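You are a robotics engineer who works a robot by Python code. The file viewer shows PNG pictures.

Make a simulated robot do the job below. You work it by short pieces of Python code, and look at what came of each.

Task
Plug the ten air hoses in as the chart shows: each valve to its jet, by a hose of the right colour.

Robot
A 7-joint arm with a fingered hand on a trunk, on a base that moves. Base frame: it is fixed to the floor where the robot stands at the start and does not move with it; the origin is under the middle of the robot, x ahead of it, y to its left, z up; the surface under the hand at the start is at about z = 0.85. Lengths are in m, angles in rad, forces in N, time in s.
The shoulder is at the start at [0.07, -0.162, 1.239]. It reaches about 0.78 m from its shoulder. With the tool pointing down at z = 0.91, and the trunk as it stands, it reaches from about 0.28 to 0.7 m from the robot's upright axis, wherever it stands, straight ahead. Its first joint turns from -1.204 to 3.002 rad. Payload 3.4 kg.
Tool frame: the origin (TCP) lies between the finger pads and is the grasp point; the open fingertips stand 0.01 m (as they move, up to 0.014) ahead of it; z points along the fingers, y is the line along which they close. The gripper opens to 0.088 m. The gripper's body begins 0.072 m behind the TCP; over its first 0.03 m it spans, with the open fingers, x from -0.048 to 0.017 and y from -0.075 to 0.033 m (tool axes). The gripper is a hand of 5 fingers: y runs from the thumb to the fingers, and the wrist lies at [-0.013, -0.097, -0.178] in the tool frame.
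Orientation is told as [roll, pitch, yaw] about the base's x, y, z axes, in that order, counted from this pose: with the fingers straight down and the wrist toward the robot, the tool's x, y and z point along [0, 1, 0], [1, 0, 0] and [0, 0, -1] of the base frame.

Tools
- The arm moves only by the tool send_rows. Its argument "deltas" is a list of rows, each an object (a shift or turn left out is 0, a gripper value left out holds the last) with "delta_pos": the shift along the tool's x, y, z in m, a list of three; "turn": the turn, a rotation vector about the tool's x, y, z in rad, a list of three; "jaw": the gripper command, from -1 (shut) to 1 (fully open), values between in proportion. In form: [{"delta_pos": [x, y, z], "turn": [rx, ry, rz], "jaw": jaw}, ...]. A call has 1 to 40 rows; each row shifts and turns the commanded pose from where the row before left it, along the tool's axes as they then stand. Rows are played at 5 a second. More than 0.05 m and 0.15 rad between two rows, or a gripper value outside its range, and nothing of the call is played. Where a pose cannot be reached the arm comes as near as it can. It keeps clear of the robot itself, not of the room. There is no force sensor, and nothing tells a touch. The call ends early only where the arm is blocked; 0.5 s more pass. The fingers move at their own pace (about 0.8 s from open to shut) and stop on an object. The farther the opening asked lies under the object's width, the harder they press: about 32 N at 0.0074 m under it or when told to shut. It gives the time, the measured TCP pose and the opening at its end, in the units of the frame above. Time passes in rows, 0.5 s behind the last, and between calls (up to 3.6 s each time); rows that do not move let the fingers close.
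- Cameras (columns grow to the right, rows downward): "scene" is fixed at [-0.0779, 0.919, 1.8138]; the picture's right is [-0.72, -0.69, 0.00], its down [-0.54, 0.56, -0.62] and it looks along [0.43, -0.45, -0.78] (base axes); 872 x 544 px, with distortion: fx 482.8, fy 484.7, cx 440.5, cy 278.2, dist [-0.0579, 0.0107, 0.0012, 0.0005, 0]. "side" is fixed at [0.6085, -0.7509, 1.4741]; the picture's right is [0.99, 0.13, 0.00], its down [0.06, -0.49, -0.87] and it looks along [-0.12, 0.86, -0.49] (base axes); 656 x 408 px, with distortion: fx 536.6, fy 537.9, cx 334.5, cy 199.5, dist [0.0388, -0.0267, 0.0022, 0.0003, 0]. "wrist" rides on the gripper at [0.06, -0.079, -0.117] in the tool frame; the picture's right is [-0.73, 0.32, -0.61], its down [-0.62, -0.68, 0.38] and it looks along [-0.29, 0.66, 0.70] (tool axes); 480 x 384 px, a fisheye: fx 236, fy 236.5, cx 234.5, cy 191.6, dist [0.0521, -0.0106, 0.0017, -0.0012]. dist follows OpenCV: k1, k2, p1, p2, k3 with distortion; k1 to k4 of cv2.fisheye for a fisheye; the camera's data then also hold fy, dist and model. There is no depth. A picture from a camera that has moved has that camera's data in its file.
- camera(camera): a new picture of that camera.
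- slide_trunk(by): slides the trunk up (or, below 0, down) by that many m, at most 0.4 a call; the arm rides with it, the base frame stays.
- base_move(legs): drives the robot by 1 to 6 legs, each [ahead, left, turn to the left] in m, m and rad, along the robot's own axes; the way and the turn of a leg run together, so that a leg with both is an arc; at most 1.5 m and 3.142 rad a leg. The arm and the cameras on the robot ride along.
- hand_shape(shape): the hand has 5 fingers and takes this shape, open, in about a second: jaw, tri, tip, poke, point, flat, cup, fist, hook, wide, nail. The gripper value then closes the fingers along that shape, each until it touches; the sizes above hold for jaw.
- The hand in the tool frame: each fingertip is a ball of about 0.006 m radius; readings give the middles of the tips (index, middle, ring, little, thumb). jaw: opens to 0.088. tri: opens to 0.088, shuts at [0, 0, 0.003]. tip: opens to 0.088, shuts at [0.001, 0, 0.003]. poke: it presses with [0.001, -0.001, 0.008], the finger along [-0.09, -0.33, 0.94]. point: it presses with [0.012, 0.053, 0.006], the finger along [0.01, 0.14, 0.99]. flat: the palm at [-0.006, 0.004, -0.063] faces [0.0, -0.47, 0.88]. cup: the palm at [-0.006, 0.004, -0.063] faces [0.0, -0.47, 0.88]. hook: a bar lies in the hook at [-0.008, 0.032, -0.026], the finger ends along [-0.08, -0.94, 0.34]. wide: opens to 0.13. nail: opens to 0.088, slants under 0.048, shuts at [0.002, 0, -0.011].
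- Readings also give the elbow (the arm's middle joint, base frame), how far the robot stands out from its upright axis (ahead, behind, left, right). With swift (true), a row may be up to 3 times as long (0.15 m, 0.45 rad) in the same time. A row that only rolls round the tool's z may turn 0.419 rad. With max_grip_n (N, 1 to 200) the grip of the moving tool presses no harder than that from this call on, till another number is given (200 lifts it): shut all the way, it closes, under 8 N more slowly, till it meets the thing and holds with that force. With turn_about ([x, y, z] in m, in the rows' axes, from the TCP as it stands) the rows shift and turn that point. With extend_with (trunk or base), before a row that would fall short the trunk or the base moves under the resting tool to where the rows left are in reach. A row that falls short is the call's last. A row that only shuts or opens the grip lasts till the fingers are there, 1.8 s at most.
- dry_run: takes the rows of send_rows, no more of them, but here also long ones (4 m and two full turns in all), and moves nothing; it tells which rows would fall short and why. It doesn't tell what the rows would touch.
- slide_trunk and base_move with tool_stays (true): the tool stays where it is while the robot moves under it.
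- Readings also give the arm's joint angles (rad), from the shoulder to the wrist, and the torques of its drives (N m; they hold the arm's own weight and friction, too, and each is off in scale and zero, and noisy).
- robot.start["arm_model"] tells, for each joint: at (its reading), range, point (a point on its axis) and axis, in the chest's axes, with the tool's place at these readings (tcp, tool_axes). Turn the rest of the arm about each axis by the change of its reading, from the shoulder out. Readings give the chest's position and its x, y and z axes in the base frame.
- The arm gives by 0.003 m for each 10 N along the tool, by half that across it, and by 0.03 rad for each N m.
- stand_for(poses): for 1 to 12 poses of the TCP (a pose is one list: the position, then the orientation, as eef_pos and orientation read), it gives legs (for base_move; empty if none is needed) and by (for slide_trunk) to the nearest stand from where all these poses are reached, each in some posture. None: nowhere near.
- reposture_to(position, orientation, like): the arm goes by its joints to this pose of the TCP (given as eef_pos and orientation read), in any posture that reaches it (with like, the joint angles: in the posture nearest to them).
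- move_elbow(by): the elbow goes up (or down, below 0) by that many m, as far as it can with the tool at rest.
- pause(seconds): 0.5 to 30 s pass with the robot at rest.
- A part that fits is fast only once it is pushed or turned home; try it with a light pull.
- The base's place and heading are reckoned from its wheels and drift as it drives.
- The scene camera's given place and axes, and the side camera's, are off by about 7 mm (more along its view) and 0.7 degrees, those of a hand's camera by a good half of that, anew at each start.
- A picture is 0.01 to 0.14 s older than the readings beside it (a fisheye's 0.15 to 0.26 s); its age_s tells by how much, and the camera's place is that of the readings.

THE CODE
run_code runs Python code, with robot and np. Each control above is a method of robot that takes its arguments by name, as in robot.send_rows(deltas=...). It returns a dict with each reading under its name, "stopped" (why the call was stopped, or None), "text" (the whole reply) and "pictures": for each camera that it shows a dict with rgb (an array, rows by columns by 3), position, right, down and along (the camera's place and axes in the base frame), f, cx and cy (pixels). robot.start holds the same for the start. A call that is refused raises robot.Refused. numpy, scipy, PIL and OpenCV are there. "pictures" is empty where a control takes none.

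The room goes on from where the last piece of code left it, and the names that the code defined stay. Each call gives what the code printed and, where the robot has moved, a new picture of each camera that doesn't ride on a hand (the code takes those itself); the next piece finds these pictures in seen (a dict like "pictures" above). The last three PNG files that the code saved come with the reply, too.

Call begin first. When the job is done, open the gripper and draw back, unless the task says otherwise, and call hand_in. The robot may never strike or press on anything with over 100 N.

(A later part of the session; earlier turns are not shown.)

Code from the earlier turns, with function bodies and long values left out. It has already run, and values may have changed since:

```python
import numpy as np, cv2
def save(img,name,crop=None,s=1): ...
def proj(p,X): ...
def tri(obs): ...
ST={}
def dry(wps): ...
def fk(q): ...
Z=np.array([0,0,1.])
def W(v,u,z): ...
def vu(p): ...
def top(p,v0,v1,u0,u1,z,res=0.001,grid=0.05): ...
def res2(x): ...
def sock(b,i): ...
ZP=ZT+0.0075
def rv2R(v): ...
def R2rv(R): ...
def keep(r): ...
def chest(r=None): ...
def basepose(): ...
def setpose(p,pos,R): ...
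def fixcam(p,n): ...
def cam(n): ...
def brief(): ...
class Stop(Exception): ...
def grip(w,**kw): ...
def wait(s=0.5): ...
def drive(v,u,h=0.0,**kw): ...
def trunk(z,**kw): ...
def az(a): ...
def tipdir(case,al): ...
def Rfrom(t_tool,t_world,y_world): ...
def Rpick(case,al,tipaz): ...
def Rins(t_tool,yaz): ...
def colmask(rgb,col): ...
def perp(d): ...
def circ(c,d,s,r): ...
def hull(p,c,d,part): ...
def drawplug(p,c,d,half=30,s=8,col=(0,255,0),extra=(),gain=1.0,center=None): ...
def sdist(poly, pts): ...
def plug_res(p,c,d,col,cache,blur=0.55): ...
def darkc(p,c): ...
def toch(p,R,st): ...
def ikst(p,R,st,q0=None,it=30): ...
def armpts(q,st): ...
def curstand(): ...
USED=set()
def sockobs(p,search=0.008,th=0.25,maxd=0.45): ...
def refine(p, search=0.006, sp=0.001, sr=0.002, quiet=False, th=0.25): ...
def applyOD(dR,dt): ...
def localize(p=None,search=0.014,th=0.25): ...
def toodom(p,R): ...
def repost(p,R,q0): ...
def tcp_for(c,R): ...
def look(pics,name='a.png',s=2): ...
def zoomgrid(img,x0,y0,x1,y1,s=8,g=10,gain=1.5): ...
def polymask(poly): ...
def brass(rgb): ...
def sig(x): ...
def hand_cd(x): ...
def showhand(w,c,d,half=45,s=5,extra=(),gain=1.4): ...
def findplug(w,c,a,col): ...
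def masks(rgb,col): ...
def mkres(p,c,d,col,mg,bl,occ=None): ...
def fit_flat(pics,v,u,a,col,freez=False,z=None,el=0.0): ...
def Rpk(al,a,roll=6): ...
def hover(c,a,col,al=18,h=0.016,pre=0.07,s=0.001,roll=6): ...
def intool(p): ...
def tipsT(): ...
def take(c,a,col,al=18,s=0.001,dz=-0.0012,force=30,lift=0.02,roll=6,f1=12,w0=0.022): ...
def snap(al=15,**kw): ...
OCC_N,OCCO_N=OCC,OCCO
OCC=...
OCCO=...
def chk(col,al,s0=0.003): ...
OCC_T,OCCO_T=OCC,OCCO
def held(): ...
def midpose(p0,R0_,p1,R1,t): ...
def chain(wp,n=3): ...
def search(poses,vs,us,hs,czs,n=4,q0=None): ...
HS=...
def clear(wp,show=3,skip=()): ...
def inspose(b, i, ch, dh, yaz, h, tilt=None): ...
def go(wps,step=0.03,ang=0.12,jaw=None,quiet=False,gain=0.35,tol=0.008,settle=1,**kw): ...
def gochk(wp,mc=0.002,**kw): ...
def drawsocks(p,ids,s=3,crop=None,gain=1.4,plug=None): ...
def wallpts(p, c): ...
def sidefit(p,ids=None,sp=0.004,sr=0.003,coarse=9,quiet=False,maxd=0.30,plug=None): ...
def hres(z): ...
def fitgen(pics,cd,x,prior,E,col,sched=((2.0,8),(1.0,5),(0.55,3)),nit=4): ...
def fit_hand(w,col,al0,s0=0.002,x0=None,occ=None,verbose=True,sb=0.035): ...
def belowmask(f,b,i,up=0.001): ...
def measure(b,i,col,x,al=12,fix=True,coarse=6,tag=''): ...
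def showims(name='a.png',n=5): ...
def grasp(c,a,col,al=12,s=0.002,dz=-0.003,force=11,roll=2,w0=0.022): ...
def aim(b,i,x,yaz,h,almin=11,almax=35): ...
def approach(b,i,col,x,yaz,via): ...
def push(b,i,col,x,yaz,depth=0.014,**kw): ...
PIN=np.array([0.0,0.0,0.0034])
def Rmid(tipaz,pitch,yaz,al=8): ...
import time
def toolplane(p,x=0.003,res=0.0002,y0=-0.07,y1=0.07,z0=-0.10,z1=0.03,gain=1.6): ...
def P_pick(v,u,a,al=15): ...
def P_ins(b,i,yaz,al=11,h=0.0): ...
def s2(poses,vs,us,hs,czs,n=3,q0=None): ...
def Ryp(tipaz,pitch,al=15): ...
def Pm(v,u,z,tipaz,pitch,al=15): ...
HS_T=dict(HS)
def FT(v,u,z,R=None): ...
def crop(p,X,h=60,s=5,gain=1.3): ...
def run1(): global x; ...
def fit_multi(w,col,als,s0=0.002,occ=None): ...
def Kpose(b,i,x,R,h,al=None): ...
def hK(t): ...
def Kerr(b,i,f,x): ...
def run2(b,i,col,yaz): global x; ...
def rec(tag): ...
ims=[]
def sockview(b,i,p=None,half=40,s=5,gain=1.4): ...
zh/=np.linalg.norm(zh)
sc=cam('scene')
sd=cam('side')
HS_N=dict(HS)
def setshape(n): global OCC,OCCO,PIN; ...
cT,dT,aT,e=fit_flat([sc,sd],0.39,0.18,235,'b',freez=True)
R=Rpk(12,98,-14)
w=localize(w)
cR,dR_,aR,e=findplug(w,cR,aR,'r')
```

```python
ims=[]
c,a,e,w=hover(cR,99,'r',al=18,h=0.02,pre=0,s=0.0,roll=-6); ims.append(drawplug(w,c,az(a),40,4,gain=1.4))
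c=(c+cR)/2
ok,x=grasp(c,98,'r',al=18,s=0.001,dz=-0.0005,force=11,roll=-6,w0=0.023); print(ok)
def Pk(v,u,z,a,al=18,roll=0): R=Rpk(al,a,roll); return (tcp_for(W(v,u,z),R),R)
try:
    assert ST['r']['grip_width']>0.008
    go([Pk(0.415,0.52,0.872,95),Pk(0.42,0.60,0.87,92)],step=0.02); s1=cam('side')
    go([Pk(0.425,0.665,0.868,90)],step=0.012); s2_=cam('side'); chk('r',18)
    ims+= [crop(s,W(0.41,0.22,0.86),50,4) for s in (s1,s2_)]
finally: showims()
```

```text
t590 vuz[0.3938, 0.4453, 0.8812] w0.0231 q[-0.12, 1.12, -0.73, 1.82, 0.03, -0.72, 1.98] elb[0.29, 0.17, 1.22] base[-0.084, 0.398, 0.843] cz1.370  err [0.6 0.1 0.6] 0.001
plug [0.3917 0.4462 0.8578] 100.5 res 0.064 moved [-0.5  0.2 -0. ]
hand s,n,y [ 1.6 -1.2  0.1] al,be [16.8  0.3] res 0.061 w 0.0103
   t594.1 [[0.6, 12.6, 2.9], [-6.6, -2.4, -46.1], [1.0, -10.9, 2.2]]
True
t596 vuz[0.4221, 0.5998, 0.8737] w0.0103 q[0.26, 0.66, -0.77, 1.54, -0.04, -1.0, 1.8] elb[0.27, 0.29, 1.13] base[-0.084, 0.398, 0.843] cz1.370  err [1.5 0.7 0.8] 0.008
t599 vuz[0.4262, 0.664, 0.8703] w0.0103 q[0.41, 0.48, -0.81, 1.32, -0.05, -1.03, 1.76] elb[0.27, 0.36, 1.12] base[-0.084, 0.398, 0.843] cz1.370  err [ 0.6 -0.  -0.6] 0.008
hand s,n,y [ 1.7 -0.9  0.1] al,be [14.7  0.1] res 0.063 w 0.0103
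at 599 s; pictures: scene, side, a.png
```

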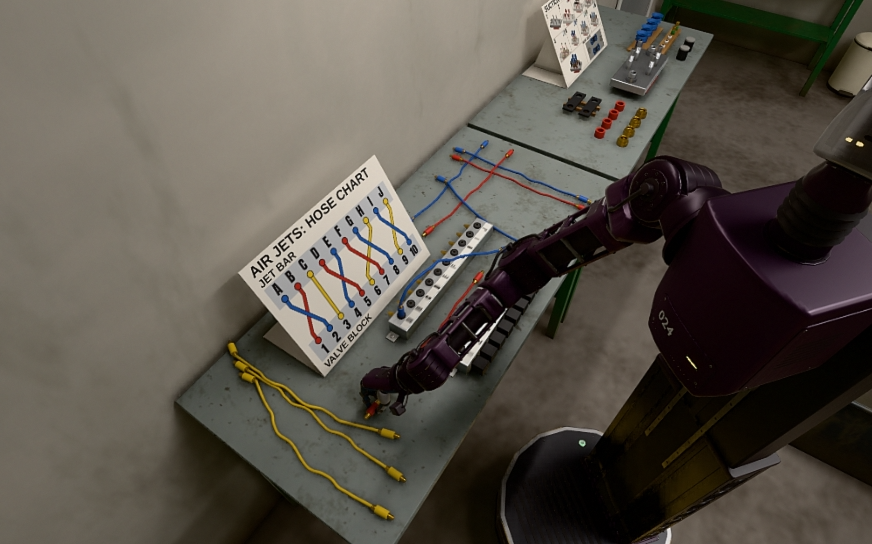

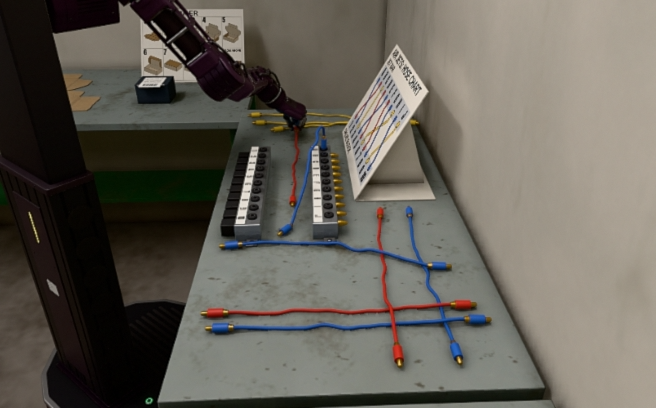

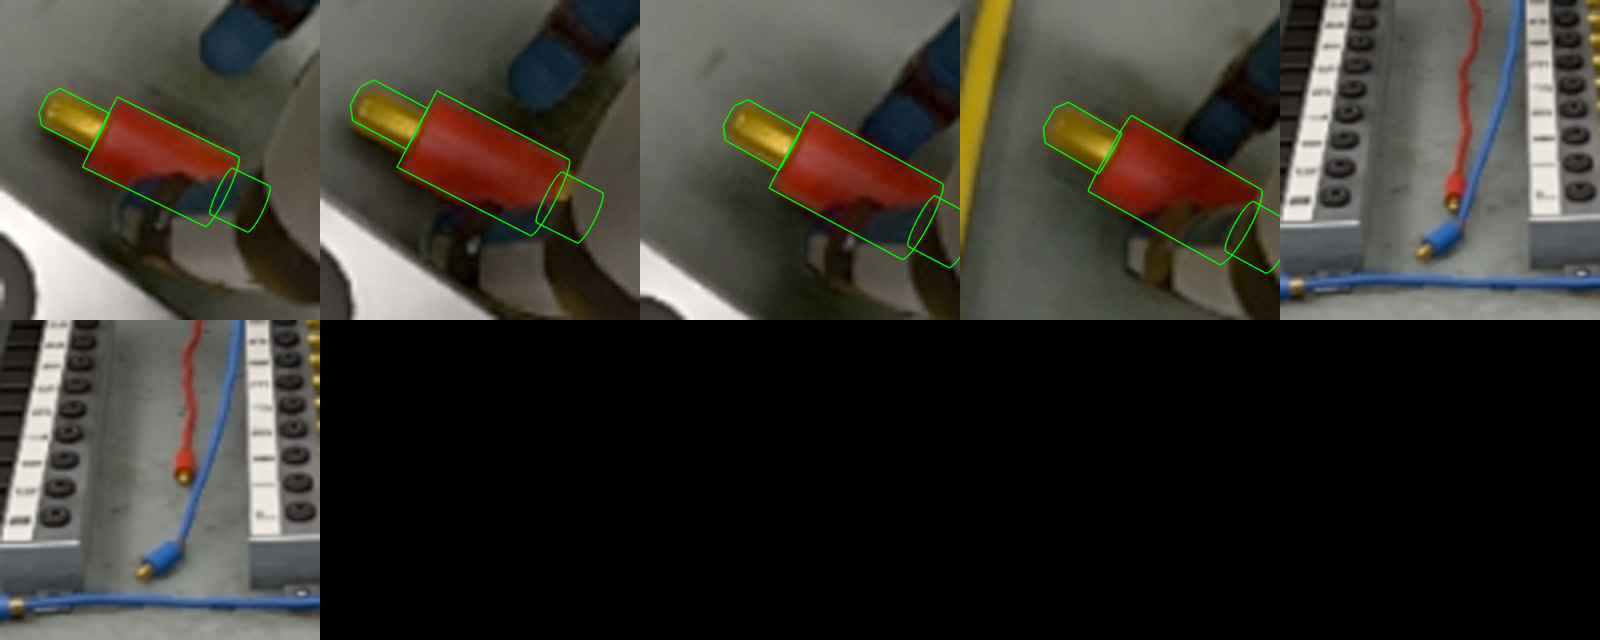

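```python
go([Pk(0.42,0.668,ZP+0.0005,92)],step=0.005,gain=0,quiet=True); grip(0.026)
go([Pk(0.42,0.668,0.90,92),Pk(0.38,0.62,1.08,110),Pk(0.36,0.50,1.12,150)],step=0.03); wait(0.5)
sc=cam('scene'); sd=cam('side')
cT,dT,aT,e=fit_flat([sc,sd],0.41,0.12,245,'b',freez=True); print(vu(cT),aT,vu(dT),e)
cR2,dR2,aR2,e=fit_flat([sc,sd],0.43,0.245,268,'r'); print(vu(cR2),aR2,e)
save(np.hstack([drawplug(sc,cT,dT,30,8),drawplug(sd,cT,dT,30,8),drawplug(sc,cR2,dR2,30,8),drawplug(sd,cR2,dR2,30,8)]),'b.png')
save(top(sd,0.25,0.65,-0.1,0.45,ZP,0.0005),'a.png')
```

```text
t606 vuz[0.3606, 0.4951, 1.1193] w0.0254 q[0.38, 1.69, -0.82, 2.26, 1.26, -0.47, 0.65] elb[0.32, 0.14, 1.39] base[-0.084, 0.398, 0.843] cz1.371  err [-0.5 -4.9 -3.6] 0.004
[0.4113 0.1193 0.8593] 235.9356361754004 [-0.5601 -0.8284 -0.0035] 0.12743447677161673
[0.425  0.2435 0.8578] 269.0214623500032 0.11592522297210299
at 606 s; pictures: scene, side, b.png, a.png
```

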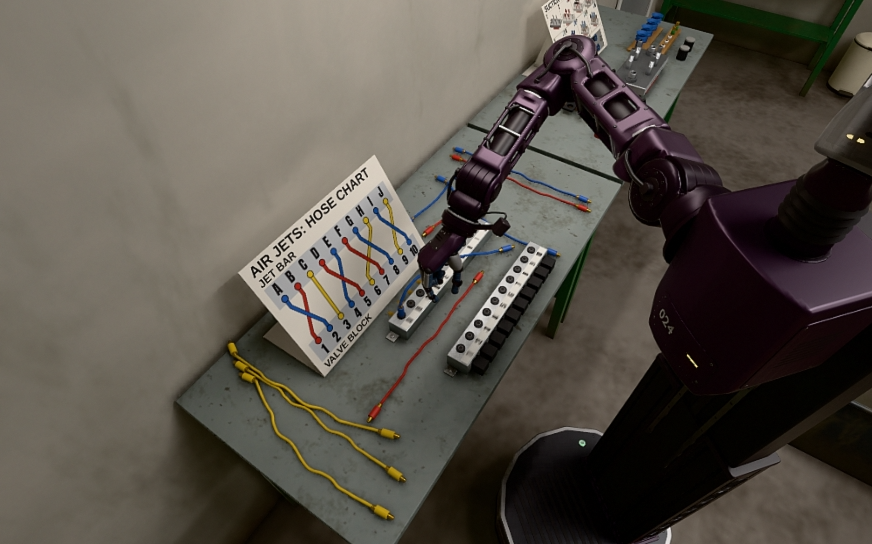

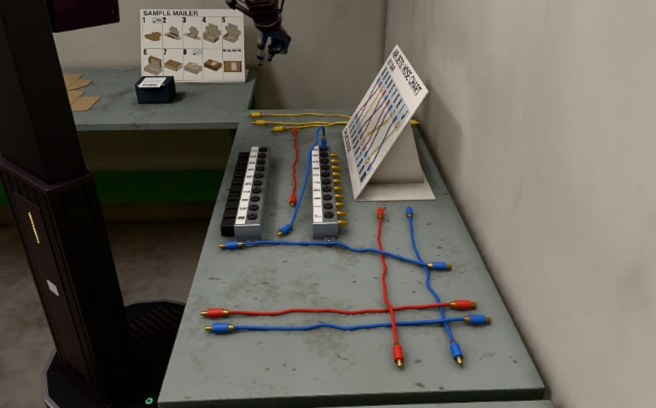

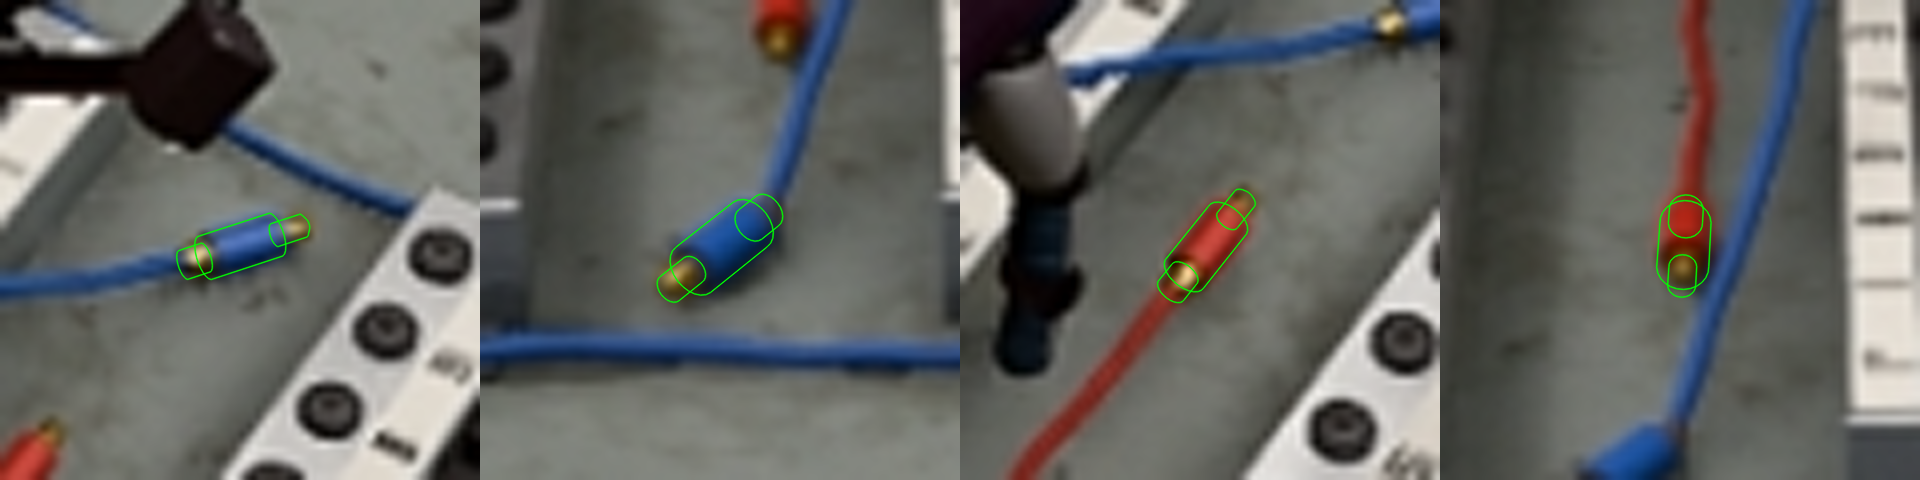

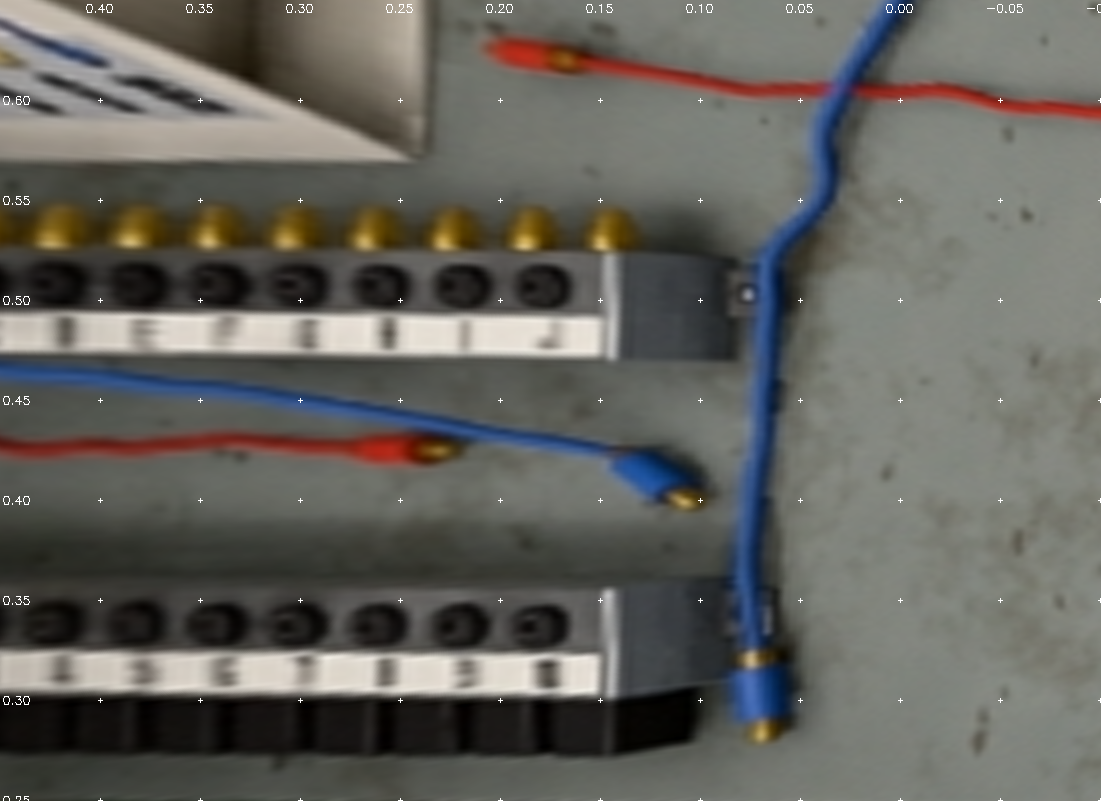

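```python
def Pm(v,u,z,tipaz,pitch,al=20): R=Ryp(tipaz,pitch,al); return (tcp_for(W(v,u,z),R),R)
def P_pick(v,u,a,al=20): R=Rpk(al,a,0); return (tcp_for(W(v,u,ZP),R),R)
via2=[Pm(0.41,0.125,0.905,240,8),Pm(0.39,0.19,0.95,240,42),Pm(0.36,0.29,0.965,225,70),Pm(0.345,0.38,0.965,203,86)]
pth=[P_pick(0.411,0.119,236)]+via2+[P_ins(0,1,103,20)]
clear(pth,5)
o=s2(pth,[-0.15,-0.08,0.0,0.04],[-0.15,-0.05,0.05,0.15,0.25],[0.6,0.9,1.2,1.5],[1.25,1.35,1.44],n=8)
```

```text
clear [('vsock', 8, 'idip', '30/30'), ('table', 9, 'mdip', '0/30'), ('valve', 11, 'idip', '30/30'), ('coil', 19, 'idip', '30/30'), ('jet', 19, 'thmcp', '0/30')]
   0.42 [0.04 0.25 1.2  1.44] [-0.2, 1.1, -1.3, 0.9, -0.4, 1.0, 0.6] [-0.5, 0.4, -0.6, 1.5, 1.4, 1.0, -2.3] elb [0.27, 0.12, 1.17]
   0.39 [0.04 0.05 1.5  1.44] [-0.0, 1.1, -1.3, 1.0, -0.2, 0.9, 0.8] [-0.1, 0.3, -0.5, 1.3, 1.8, 1.0, -2.5] elb [0.28, 0.09, 1.14]
   0.37 [ 0.04 -0.05  1.5   1.44] [-0.0, 0.9, -0.8, 0.8, -0.9, 1.0, 1.2] [0.2, 0.2, -0.5, 0.9, -1.3, -0.9, 0.7] elb [0.25, 0.09, 1.14]
   0.35 [0.04 0.05 1.2  1.44] [0.1, 0.9, -0.9, 1.0, -1.1, 1.1, 1.3] [0.1, 0.2, -0.8, 1.1, -1.4, -0.9, 0.7] elb [0.27, 0.08, 1.14]
   0.32 [0.   0.05 1.5  1.44] [-0.1, 1.0, -1.1, 0.7, -0.4, 1.1, 0.8] [-0.1, 0.4, -0.5, 1.3, 1.8, 0.9, -2.4] elb [0.26, 0.09, 1.15]
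   0.24 [0.04 0.15 0.9  1.44] [0.2, 0.9, -1.0, 1.0, -1.3, 1.2, 1.2] [-0.0, 0.2, -0.9, 1.3, -1.5, -0.8, 0.6] elb [0.25, 0.08, 1.13]
   0.22 [0.04 0.15 0.9  1.35] [0.0, 1.1, -0.8, 1.5, -1.3, 1.2, 1.5] [-0.1, 0.4, -0.9, 1.8, -1.2, -0.9, 0.2] elb [0.27, 0.04, 1.05]
   0.2 [0.   0.05 1.2  1.44] [0.2, 0.9, -0.9, 0.7, -1.1, 1.2, 1.1] [0.0, 0.2, -0.6, 1.1, -1.5, -0.8, 0.7] elb [0.23, 0.08, 1.14]
at 606 s; pictures: none, as the robot has not moved
```

```python
trunk(1.44); drive(0.035,0.05,1.35)
p,R=Pm(0.40,0.13,1.0,236,0)
repost(p,R,[0.0,1.2,-1.1,1.4,-0.6,1.0,1.0]); wait(0.5)
w=cam('wrist'); w=localize(w); look([w],'a.png',2)
cT,dT,aT,e=findplug(w,cT,aT,'b'); print(vu(cT),aT,e)
print(dry(pth)[:600])
```

```text
trunk t608 vuz[0.3604, 0.4962, 1.1882] w0.0254 q[0.35, 1.7, -0.78, 2.26, 1.27, -0.46, 0.65] elb[0.32, 0.15, 1.46] base[-0.084, 0.398, 0.843] cz1.436 
drive t610 vuz[0.3645, 0.3508, 1.1896] w0.0254 q[0.35, 1.7, -0.78, 2.27, 1.27, -0.47, 0.65] elb[0.51, 0.03, 1.46] base[0.031, 0.041, 1.362] cz1.436 
like [ 0.03  1.54 -1.15  1.68 -0.57  0.72  1.26] 0.69
repost t614 vuz[0.3998, 0.1304, 1.0035] w0.0254 q[-0.28, 1.55, -0.85, 1.71, -0.58, 0.7, 1.27] elb[0.5, 0.03, 1.4] base[0.031, 0.041, 1.362] cz1.436 
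localize n 7 good 7 shift [ 1.1 -1.7 -0.9] yaw -0.0015 tilt [0.0003 0.0002] res 0.07
[0.4116 0.1173 0.8578] 233.76663320601685 0.08990038442515312
every row is in reach
fingertips at the last pose, as now bent (base frame): [[0.26, 0.488, 0.909], [0.234, 0.454, 0.93], [0.232, 0.451, 0.946], [0.231, 0.448, 0.956], [0.274, 0.452, 0.909]]
at 614 s; pictures: scene, side, a.png
```

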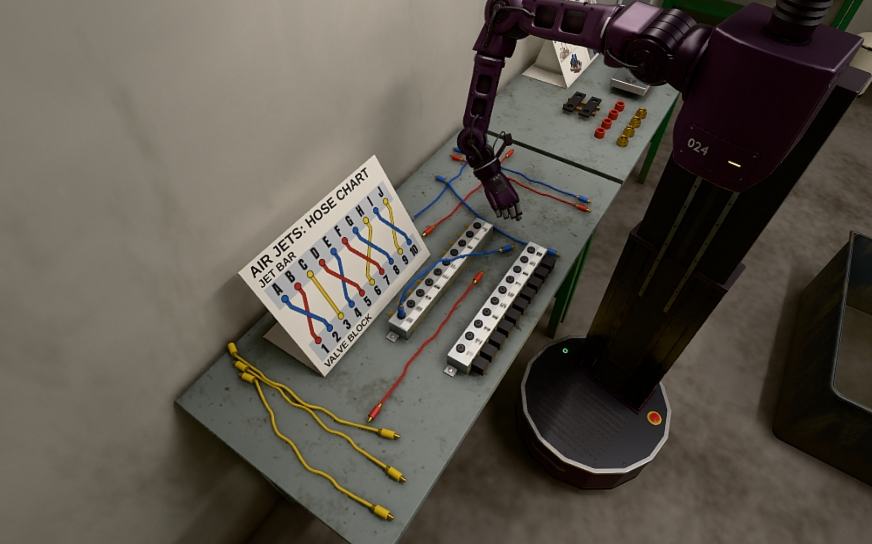

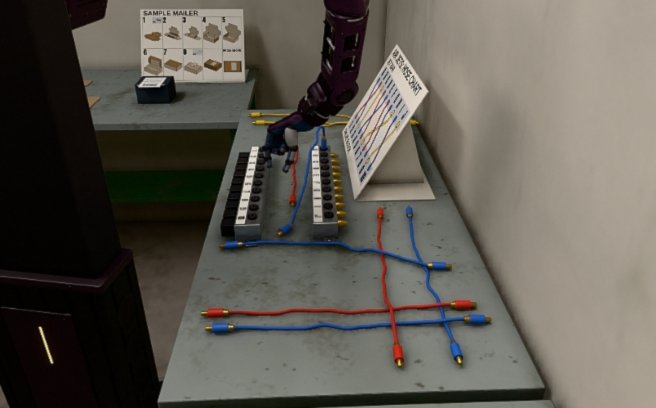

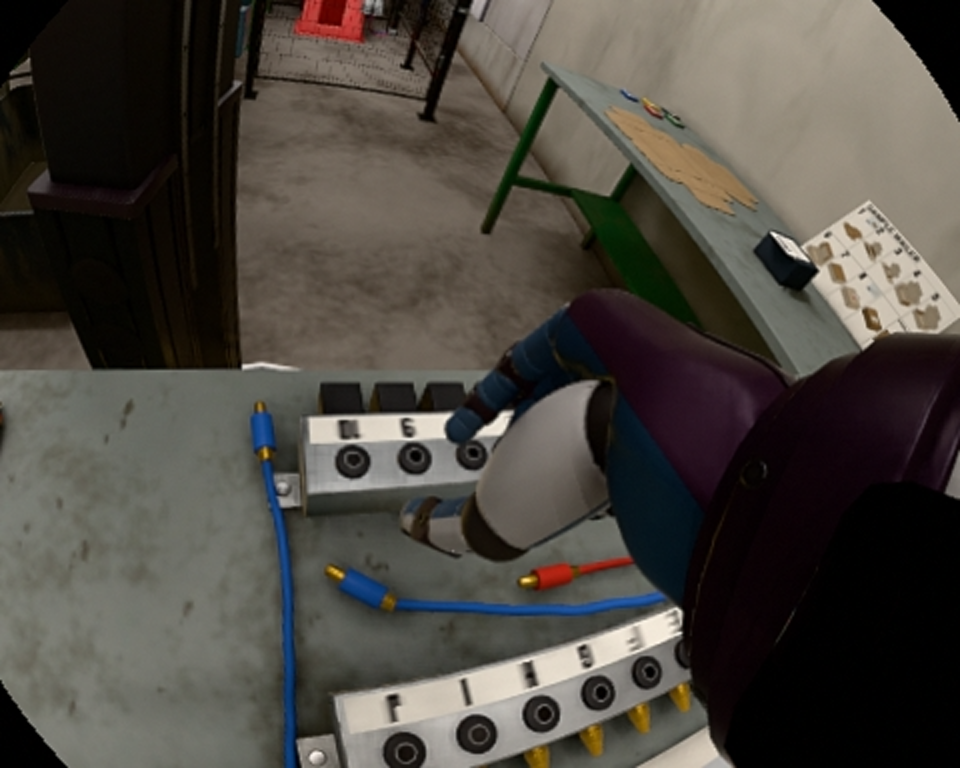

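```python
src='''
def Fest(tau0):
    q=ST['q']; t,Rt,ps,ax=fk(q); C=chest()[1]; pin=t+Rt@PIN
    J=np.cross(ax,pin-ps)@C.T; d=np.array(ST['r']['joint torques'])-tau0; w=1/np.array([1.2,1.2,0.8,0.6,0.25,0.25,0.15])
    A=np.r_[J*w[:,None],np.eye(3)/6.]; F=np.linalg.lstsq(A,np.r_[d*w,0,0,0],rcond=None)[0]; return vu(F)
def gapbrass(w,b,i):
    # brass area (px) seen between flange top and 6 mm above it
    m=np.zeros((384,480),np.uint8); cv2.fillPoly(m,[np.round(hull(w,sock(b,i),Z,(-0.002,0.008,0.005))).astype(np.int32)],1)
    return float((brass(w['rgb'])*m).sum())
def dirof(al,be): return np.array([np.cos(al)*np.cos(be),np.sin(be),np.sin(al)*np.cos(be)])
def engage(b,i,col,x,yaz,via,ae=20,ang=0.13,starts=None):
    aer=np.radians(ae); R=Rins(dirof(aer,0),yaz); T0=time.time()
    go(list(via)+[Kpose(b,i,x,R,0.04,aer),Kpose(b,i,x,R,0.022,aer)+(0.012,)],step=0.03,ang=ang,quiet=True)
    assert ST['r']['grip_width']>0.006,'plug lost'
    w=cam('wrist'); a0=np.degrees(x[3]); x=fit_multi(w,col,starts or (a0-10,a0-35,a0+12,a0-55),s0=x[0])
    if ST['he']>0.22: ims.append(showhand(w,*hand_cd(x),40,4)); raise Exception('bad fit')
    ch,dh,x,e,f=measure(b,i,col,x,tag='hover',coarse=8,w=w)
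    for k in range(3):
        R=Rins(dirof(aer,0.7*x[4]),yaz)
        go([Kpose(b,i,x,R,0.008)],step=0.008,quiet=True,gain=0)
        ch,dh,x,e,f=measure(b,i,col,x,tag='near',coarse=3); K=Kerr(b,i,f,x)
        assert ST['he']<0.22,'bad fit'
        if np.hypot(K[0],K[1])<0.002: break
    t=abs(aer-x[3]); als=np.linspace(x[3],aer,int(t/0.1)+2)[1:]
    go([Kpose(b,i,x,R,0.0055),Kpose(b,i,x,R,hK(t))]+[Kpose(b,i,x,R,hK(abs(aer-a)),a) for a in als],step=0.003,quiet=True,gain=0)
    x=x.copy(); x[3]=aer; ST['home']=Kpose(b,i,x,R,-0.008); ST['tau0']=np.array(ST['r']['joint torques'])
    w=cam('wrist'); x2=fit_multi(w,col,(ae,ae-20,ae+15),s0=x[0],occ=belowmask(w,b,i))
    ch,dh,x2,e,f=measure(b,i,col,x2,fix=False,tag='in',w=w); K=Kerr(b,i,f,x2); print('   K',(K*1000).round(1),tipsT(),'wall',round(time.time()-T0,1))
    return abs(x2[3]-aer)<0.2 and np.hypot(K[0],K[1])<0.0025 and K[2]<0.0015,x2
def home(b,i,over=0.006,force=16):
    p,R=ST['home']; go([(p-over*Z,R)],step=0.003,quiet=True,gain=0,max_grip_n=force); w=cam('wrist'); g=gapbrass(w,b,i)
    print('   push lag',(vu(ST['mp']-ST['p'])*1000).round(1),'F',Fest(ST['tau0']).round(0),tipsT(),'brass',round(g)); ims.append(sockview(b,i,w)); return g
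def pull(b,i,up=0.002):
    go([(ST['mp']*Z+ST['p']*[1,1,0]+(0.002+up)*Z,ST['R'])],step=0.004,quiet=True,gain=0); w=cam('wrist'); g=gapbrass(w,b,i)
    print('   pull lag',(vu(ST['mp']-ST['p'])*1000).round(1),'F',Fest(ST['tau0']).round(0),tipsT(),'brass',round(g)); ims.append(sockview(b,i,w)); return g
def release(b,i,w0=0.026,back=0.03):
    go([(ST['p']-0.002*Z,ST['R'])],quiet=True,gain=0,settle=0); grip(w0)
    zh=ST['R'][:,2]*[1,1,0]; zh/=np.linalg.norm(zh)
    go([(ST['p']-0.012*zh+0.002*Z,ST['R']),(ST['p']-back*zh+0.006*Z,ST['R'])],step=0.008,quiet=True); w=cam('wrist'); ims.append(sockview(b,i,w)); USED.add((b,i)); print('   released; brass',round(gapbrass(w,b,i))); return w
def measure(b,i,col,x,al=12,fix=True,coarse=6,tag='',w=None):
    w=w or cam('wrist'); f=w
    if fix:
        f=sidefit(w,ids=[k for k in [(bb,ii) for bb in (0,1) for ii in range(10)] if k not in USED],coarse=coarse,quiet=True,plug=hand_cd(x),maxd=0.26)
        if f['fit'][1]<20 or f['fit'][2]>0.0012: print('weak socket fit',f['fit']); f=w; fix=False
    ch,dh,x=fit_hand(w,col,al,s0=x[0],x0=x,occ=belowmask(f,b,i),verbose=False)
    tip=f['tp']+f['tR']@(ch+0.025*dh); dw=f['tR']@dh; e=vu(tip-sock(b,i))
    print('  ',tag,'t%.1f'%ST['r']['time_s'],'x',(x[:3]*1000).round(1),np.degrees(x[3:]).round(1),'r%.2f'%ST['he'],'tip',(e*1000).round(1),'tilt',np.degrees(vu(dw)[:2]).round(0),(f['fit'][:2],(vu(f['dx'][:3])*1000).round(1)) if fix else '')
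    if fix:
        applyOD(np.eye(3),0.7*np.r_[f['dx'][:2],0]); ST['p']=f['tp'].copy(); ST['R']=rv2R(0.5*R2rv(f['tR']@ST['R'].T))@ST['R']
    ims.append(drawsocks(f,[(b,i)],4,(155,178,245,268),plug=(f['tp']+f['tR']@ch,dw)))
    return ch,dh,x,e,f
'''
open('/workdir/runs/start0/lib19.py','w').write(src); exec(src)
ims=[]
c,a,e,w=hover(cT,236,'b',al=18,h=0.02,pre=0.07,s=0.0,roll=2); ims.append(drawplug(w,c,az(a),40,4,gain=1.4))
assert e<0.17 and np.linalg.norm(c-cT)<0.005
try:
    ok,x=grasp(c,a,'b',al=18,s=0.001,dz=-0.0012,force=11,roll=2,w0=0.023); print(ok)
    assert ST['r']['grip_width']>0.008 and ST['he']<0.25
    ok,x=engage(0,1,'b',x,103,via2,ae=20); print(ok)
    if ok: home(0,1)
finally:
    showims(); w=cam('wrist'); look([w],'b.png',2); print(brief())
```

```text
t616 vuz[0.413, 0.1182, 0.8797] w0.0254 q[-0.13, 1.1, -0.88, 1.11, -0.73, 0.93, 1.09] elb[0.46, 0.02, 1.28] base[0.032, 0.04, 1.36] cz1.436  err [ 1.3 -0.2 -1. ] 0.006
plug [0.4121 0.1175 0.8578] 234.7 res 0.061 moved [ 0.5  0.2 -0. ]
hand s,n,y [ 1.5 -0.2 -0.1] al,be [20.7 -1.4] res 0.078 w 0.009
   t620.8 [[0.9, 9.7, 3.1], [-7.4, -2.1, -47.4], [1.1, -13.2, 2.7]]
True
multi [ 0.8  5.8 -0.1] [11.8  3.3] 0.23
t626 vuz[0.3422, 0.4238, 0.941] w0.0103 q[-0.12, 0.14, -0.36, 1.4, -1.42, -0.77, 0.42] elb[0.23, 0.06, 1.13] base[0.032, 0.04, 1.36] cz1.436 
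Traceback (most recent call last):
  File "code106", line 60, in <module>
    ok,x=engage(0,1,'b',x,103,via2,ae=20); print(ok)
         ~~~~~~^^^^^^^^^^^^^^^^^^^^^^^^^^
Exception: bad fit
at 626 s; pictures: scene, side, a.png, b.png
```

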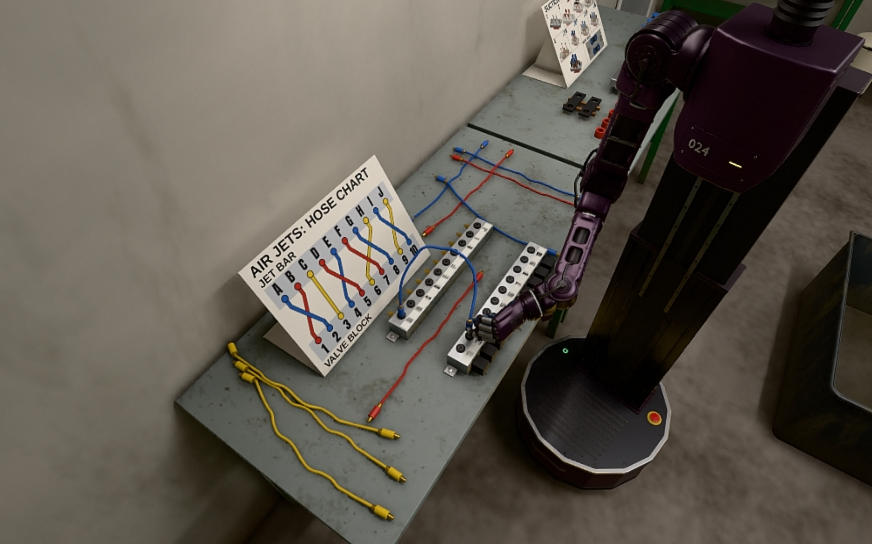

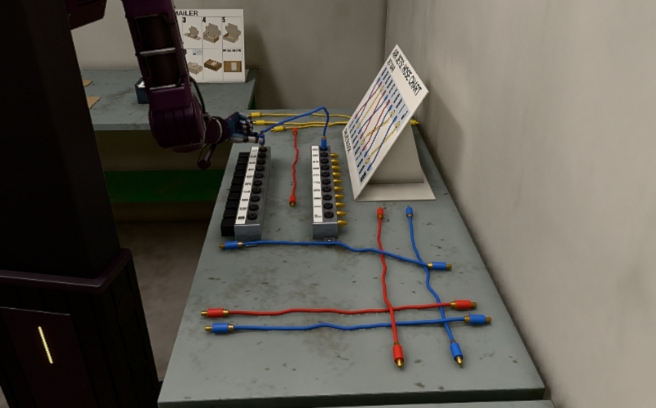

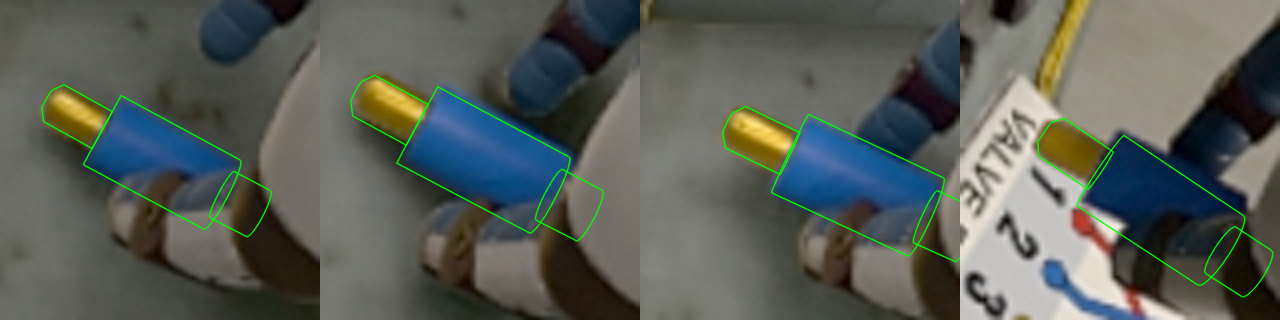

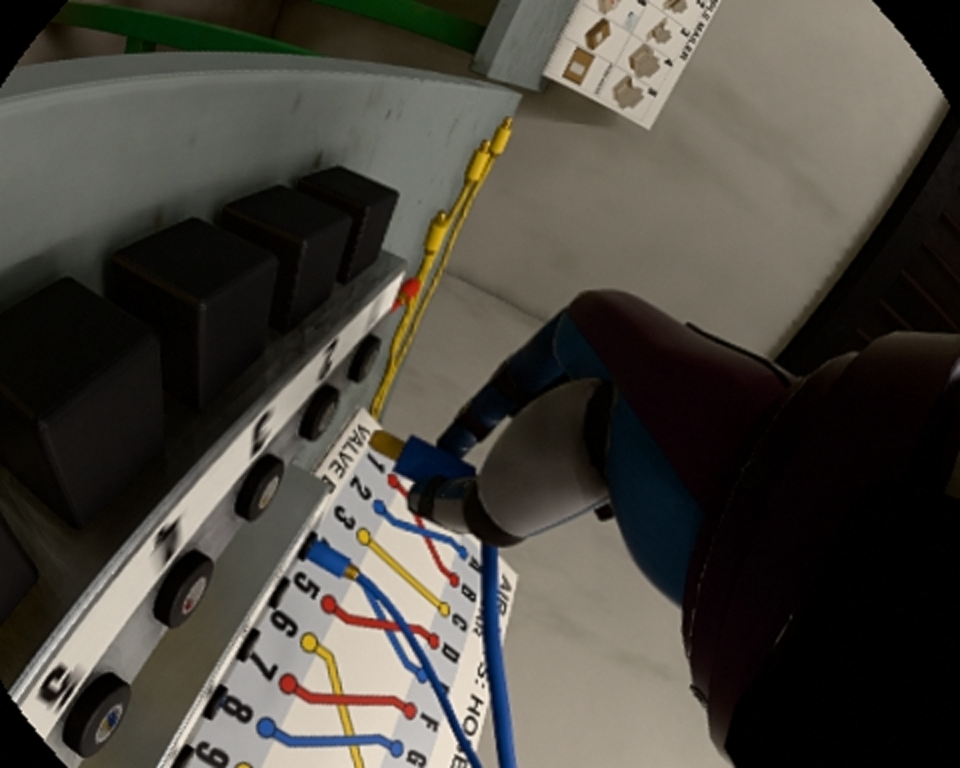

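```python
print((w['tips']*1000).round(1).tolist())
rgb=w['rgb']; mb,mt=masks(rgb,'b')
sub=(slice(200,270),slice(175,260))
big=lambda a: cv2.resize(a,None,fx=8,fy=8,interpolation=cv2.INTER_NEAREST)
g=(255*(rgb/255.)**(1/2.0)).astype(np.uint8)
mm=np.stack([mt,OCC*0.6,mb],-1)
save(np.hstack([big(g[sub]),big((mm[sub]*255).astype(np.uint8))]),'a.png')
for p in [(205,228),(210,225),(215,232),(225,232),(232,235),(203,233),(193,222),(225,220),(228,215)]: print(p,rgb[p[1],p[0]])
```

```text
[[0.9, 9.7, 3.1], [-7.4, -2.1, -47.4], [-20.8, -3.5, -54.4], [-31.3, -3.9, -58.0], [1.1, -13.2, 2.7]]
(205, 228) [ 0 20 50]
(210, 225) [ 0 17 43]
(215, 232) [ 0 16 42]
(225, 232) [ 0 12 35]
(232, 235) [ 1  9 30]
(203, 233) [ 1 23 53]
(193, 222) [81 58  2]
(225, 220) [ 2  5 10]
(228, 215) [2 5 9]
at 626 s; pictures: a.png
```

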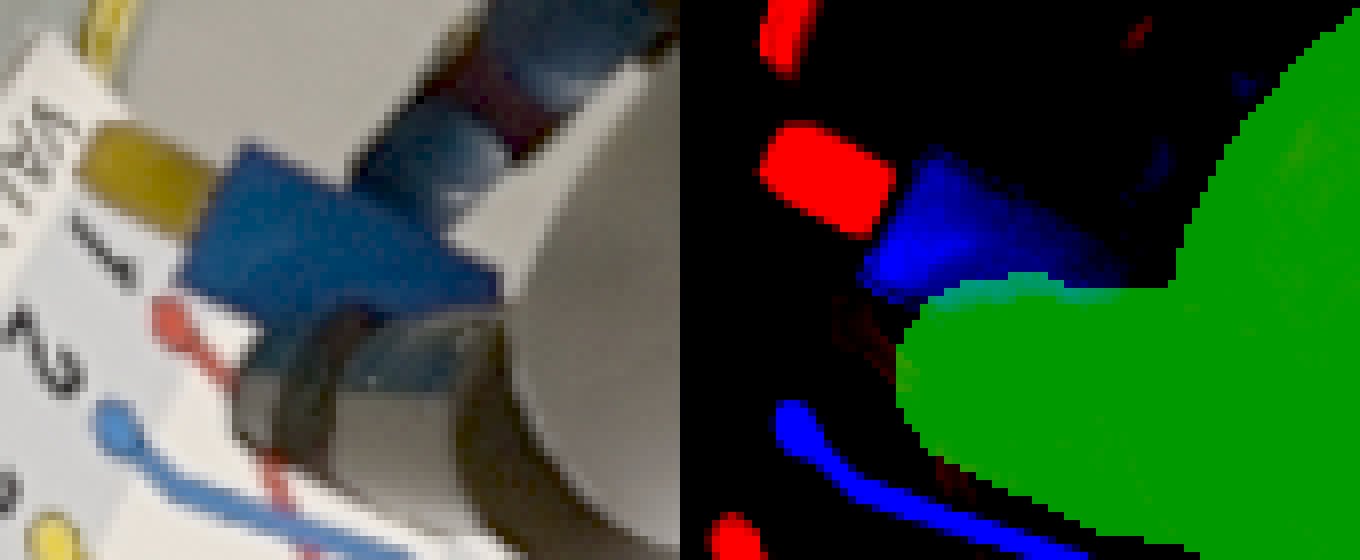

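```python
src='''
def masks(rgb,col):
    f=rgb.astype(np.float32); r,g,b=f[...,0],f[...,1],f[...,2]; s=r+g+b+20
    br=np.clip(((np.minimum(r,g*1.4)-b)/s-0.10)/0.22,0,1)*np.clip((r-18)/15,0,1)
    if col=='y': return br,br
    if col=='b':
        m=np.clip(((b-np.maximum(r,g*0.8))/s-0.05)/0.16,0,1)*np.clip((b-30)/25,0,1)
        m2=np.clip(((b-r)/(b+r+8)-0.40)/0.25,0,1)*np.clip((b-14)/10,0,1)*np.clip((0.8*b-g)/(0.15*b+2),0,1)
    else:
        m=np.clip(((r-1.6*g)/s+0.06)/0.30,0,1)*np.clip((r-30)/25,0,1)
        m2=np.clip(((r-2*g-b)/(r+g+b+8)-0.1)/0.3,0,1)*np.clip((r-16)/10,0,1)
    m=np.maximum(m,m2); return m,br*(1-m)
'''
open('/workdir/runs/start0/lib20.py','w').write(src); exec(src)
t0=time.time(); x=fit_multi(w,'b',(20,5,35),s0=0.0015); print(time.time()-t0)
mb,mt=masks(rgb,'b'); mm=np.stack([mt,OCC*0.6,mb],-1)
save(np.hstack([showhand(w,*hand_cd(x),35,8,gain=2),big((mm[sub]*255).astype(np.uint8))]),'a.png')
f=sidefit(w,ids=[(0,k) for k in range(6)],coarse=8,plug=hand_cd(x),maxd=0.26); save(drawsocks(f,[(0,k) for k in range(10)],2),'b.png')
```

```text
multi [1.4 2.4 0.1] [18.2  1.3] 0.141
0.5206470489501953
sidefit n 82 good 68 shift [-0.6 -0.5 -0.2] rot [ 1.2 -0.5  1.8] sd [0.2 0.2 0.2] bias 0.24
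at 626 s; pictures: a.png, b.png
```

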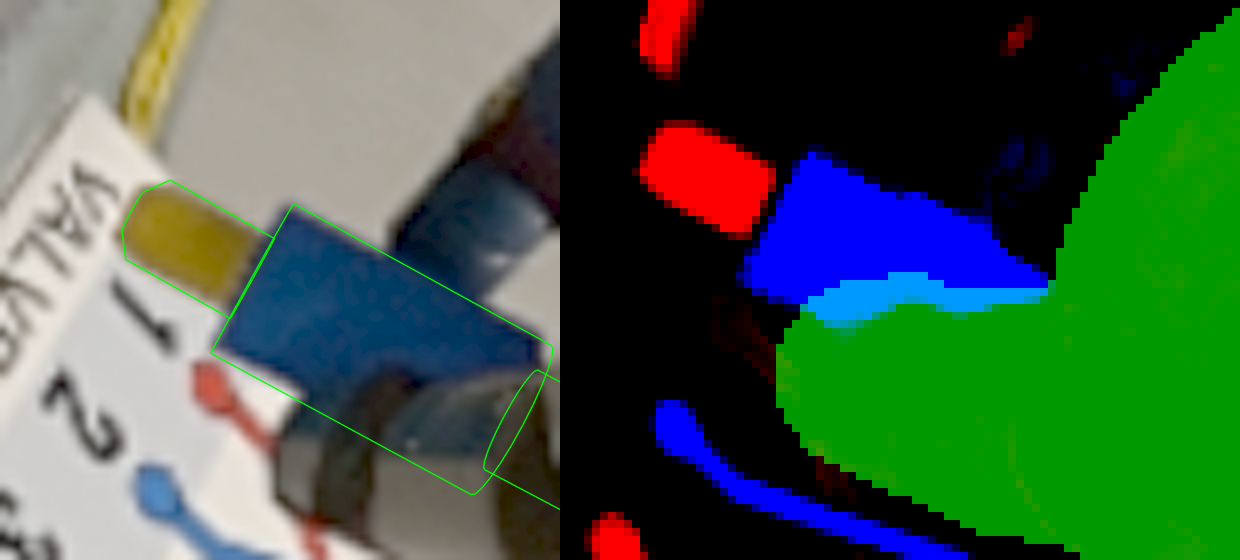

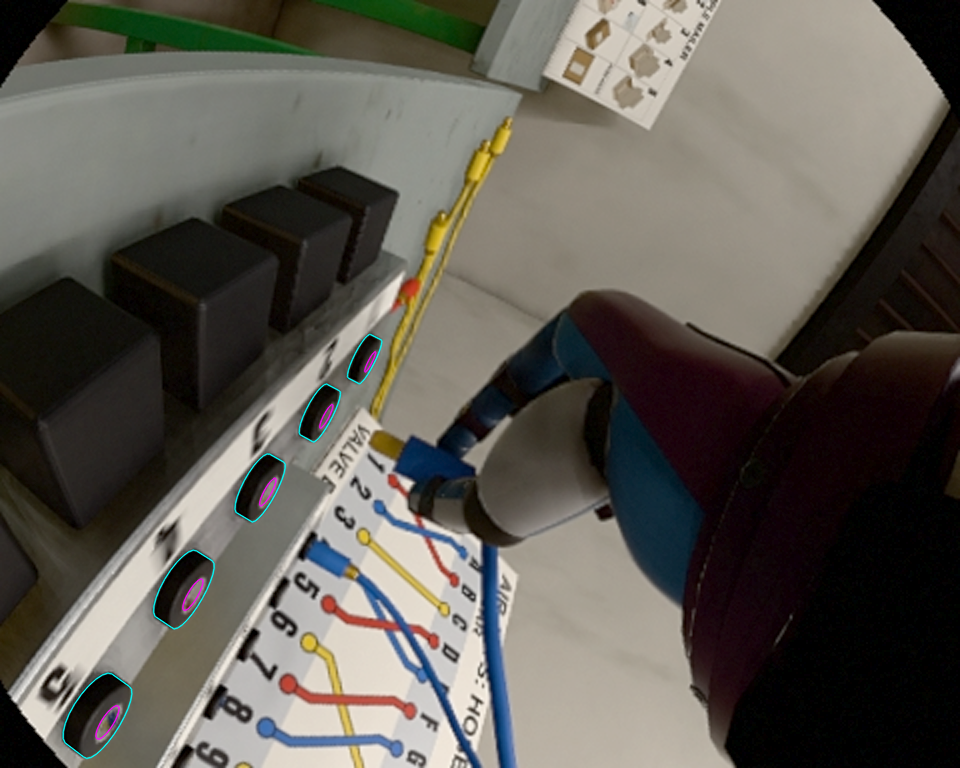

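```python
src='''
def engage(b,i,col,x,yaz,via,ae=20,ang=0.13,starts=None,**kw):
    aer=np.radians(ae); R=Rins(dirof(aer,0),yaz); T0=time.time()
    go((list(via)+[Kpose(b,i,x,R,0.035,aer)] if via else [])+[Kpose(b,i,x,R,0.014,aer)+(0.012,)],step=0.03,ang=ang,quiet=True,**kw)
    assert ST['r']['grip_width']>0.006,'plug lost'
    w=cam('wrist'); a0=np.degrees(x[3]); x=fit_multi(w,col,starts or (a0-6,a0-35,a0+15,a0-55),s0=x[0]); ST['x']=x
    if ST['he']>0.24: ims.append(showhand(w,*hand_cd(x),40,4)); raise Exception('bad fit')
    ch,dh,x,e,f=measure(b,i,col,x,tag='hover',coarse=8,w=w)
    for k in range(3):
        R=Rins(dirof(aer,0.7*x[4]),yaz)
        go([Kpose(b,i,x,R,0.007)],step=0.008,quiet=True,gain=0)
        ch,dh,x,e,f=measure(b,i,col,x,tag='near',coarse=3); K=Kerr(b,i,f,x); ST['x']=x
        assert ST['he']<0.24,'bad fit'
        if np.hypot(K[0],K[1])<0.0025: break
    t=abs(aer-x[3]); als=np.linspace(x[3],aer,int(t/0.1)+2)[1:]; ST['tau0']=np.array(ST['r']['joint torques'])
    go([Kpose(b,i,x,R,0.005),Kpose(b,i,x,R,hK(t))]+[Kpose(b,i,x,R,hK(abs(aer-a)),a) for a in als],step=0.003,quiet=True,gain=0)
    x=x.copy(); x[3]=aer; ST['home']=Kpose(b,i,x,R,-0.008)
    w=cam('wrist'); x2=fit_multi(w,col,(ae,ae-20,ae+15),s0=x[0],occ=belowmask(w,b,i))
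    ch,dh,x2,e,f=measure(b,i,col,x2,fix=False,tag='in',w=w); K=Kerr(b,i,f,x2); print('   K',(K*1000).round(1),tipsT(),'F',Fest(ST['tau0']).round(0),'wall',round(time.time()-T0,1))
    return abs(x2[3]-aer)<0.2 and np.hypot(K[0],K[1])<0.003 and K[2]<0.0015,x2
def fit_multi(w,col,als,s0=0.002,occ=None):
    best=None
    for a in als:
        c,d,x=fit_hand(w,col,a,s0=s0,occ=occ,verbose=False)
        if best is None or ST['he']<best[0]: best=(ST['he'],x)
        if best[0]<0.17: break
    ST['he']=best[0]; return best[1]
'''
open('/workdir/runs/start0/lib21.py','w').write(src); exec(src)
ims=[]
try:
    ok,x=engage(0,1,'b',x,103,[],ae=20,max_grip_n=9); print(ok)
    if ok: home(0,1,force=14)
finally:
    showims(); w=cam('wrist'); look([w],'b.png',2); print(brief())
```

```text
hover t626.5 x [1.7 2.3 0.1] [17.   1.2] r0.14 tip [-1.1 -1.1  8.2] tilt [-3.  0.] ((81, 67), array([ 0.2, -0.8, -1.3]))
   near t627.1 x [1.6 2.2 0.2] [18.   1.1] r0.14 tip [-1.4 -0.4  5.1] tilt [-2. -0.] ((78, 62), array([-1.5, -0.4,  2.1]))
   in t628.7 x [-0.4  1.8  0. ] [19.1  0.7] r0.14 tip [-1.3 -0.4 -4.6] tilt [-0. -0.] 
   K [-1.3 -0.4 -0.6] [[1.3, 10.2, 4.0], [-6.8, -1.4, -48.0], [0.5, -11.2, 1.9]] F [-1. -1. -3.] wall 11.6
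True
   push lag [-1.7 -0.7  4. ] F [ -0.  -2. -13.] [[1.3, 10.2, 4.0], [-7.0, -1.1, -49.0], [-3.1, -11.2, 1.2]] brass 57
t630 vuz[0.3374, 0.4188, 0.9083] w0.0079 q[-0.05, 0.16, -0.47, 1.19, -1.5, -0.84, 0.62] elb[0.24, 0.08, 1.13] base[0.031, 0.039, 1.36] cz1.437
at 630 s; pictures: scene, side, a.png, b.png
```

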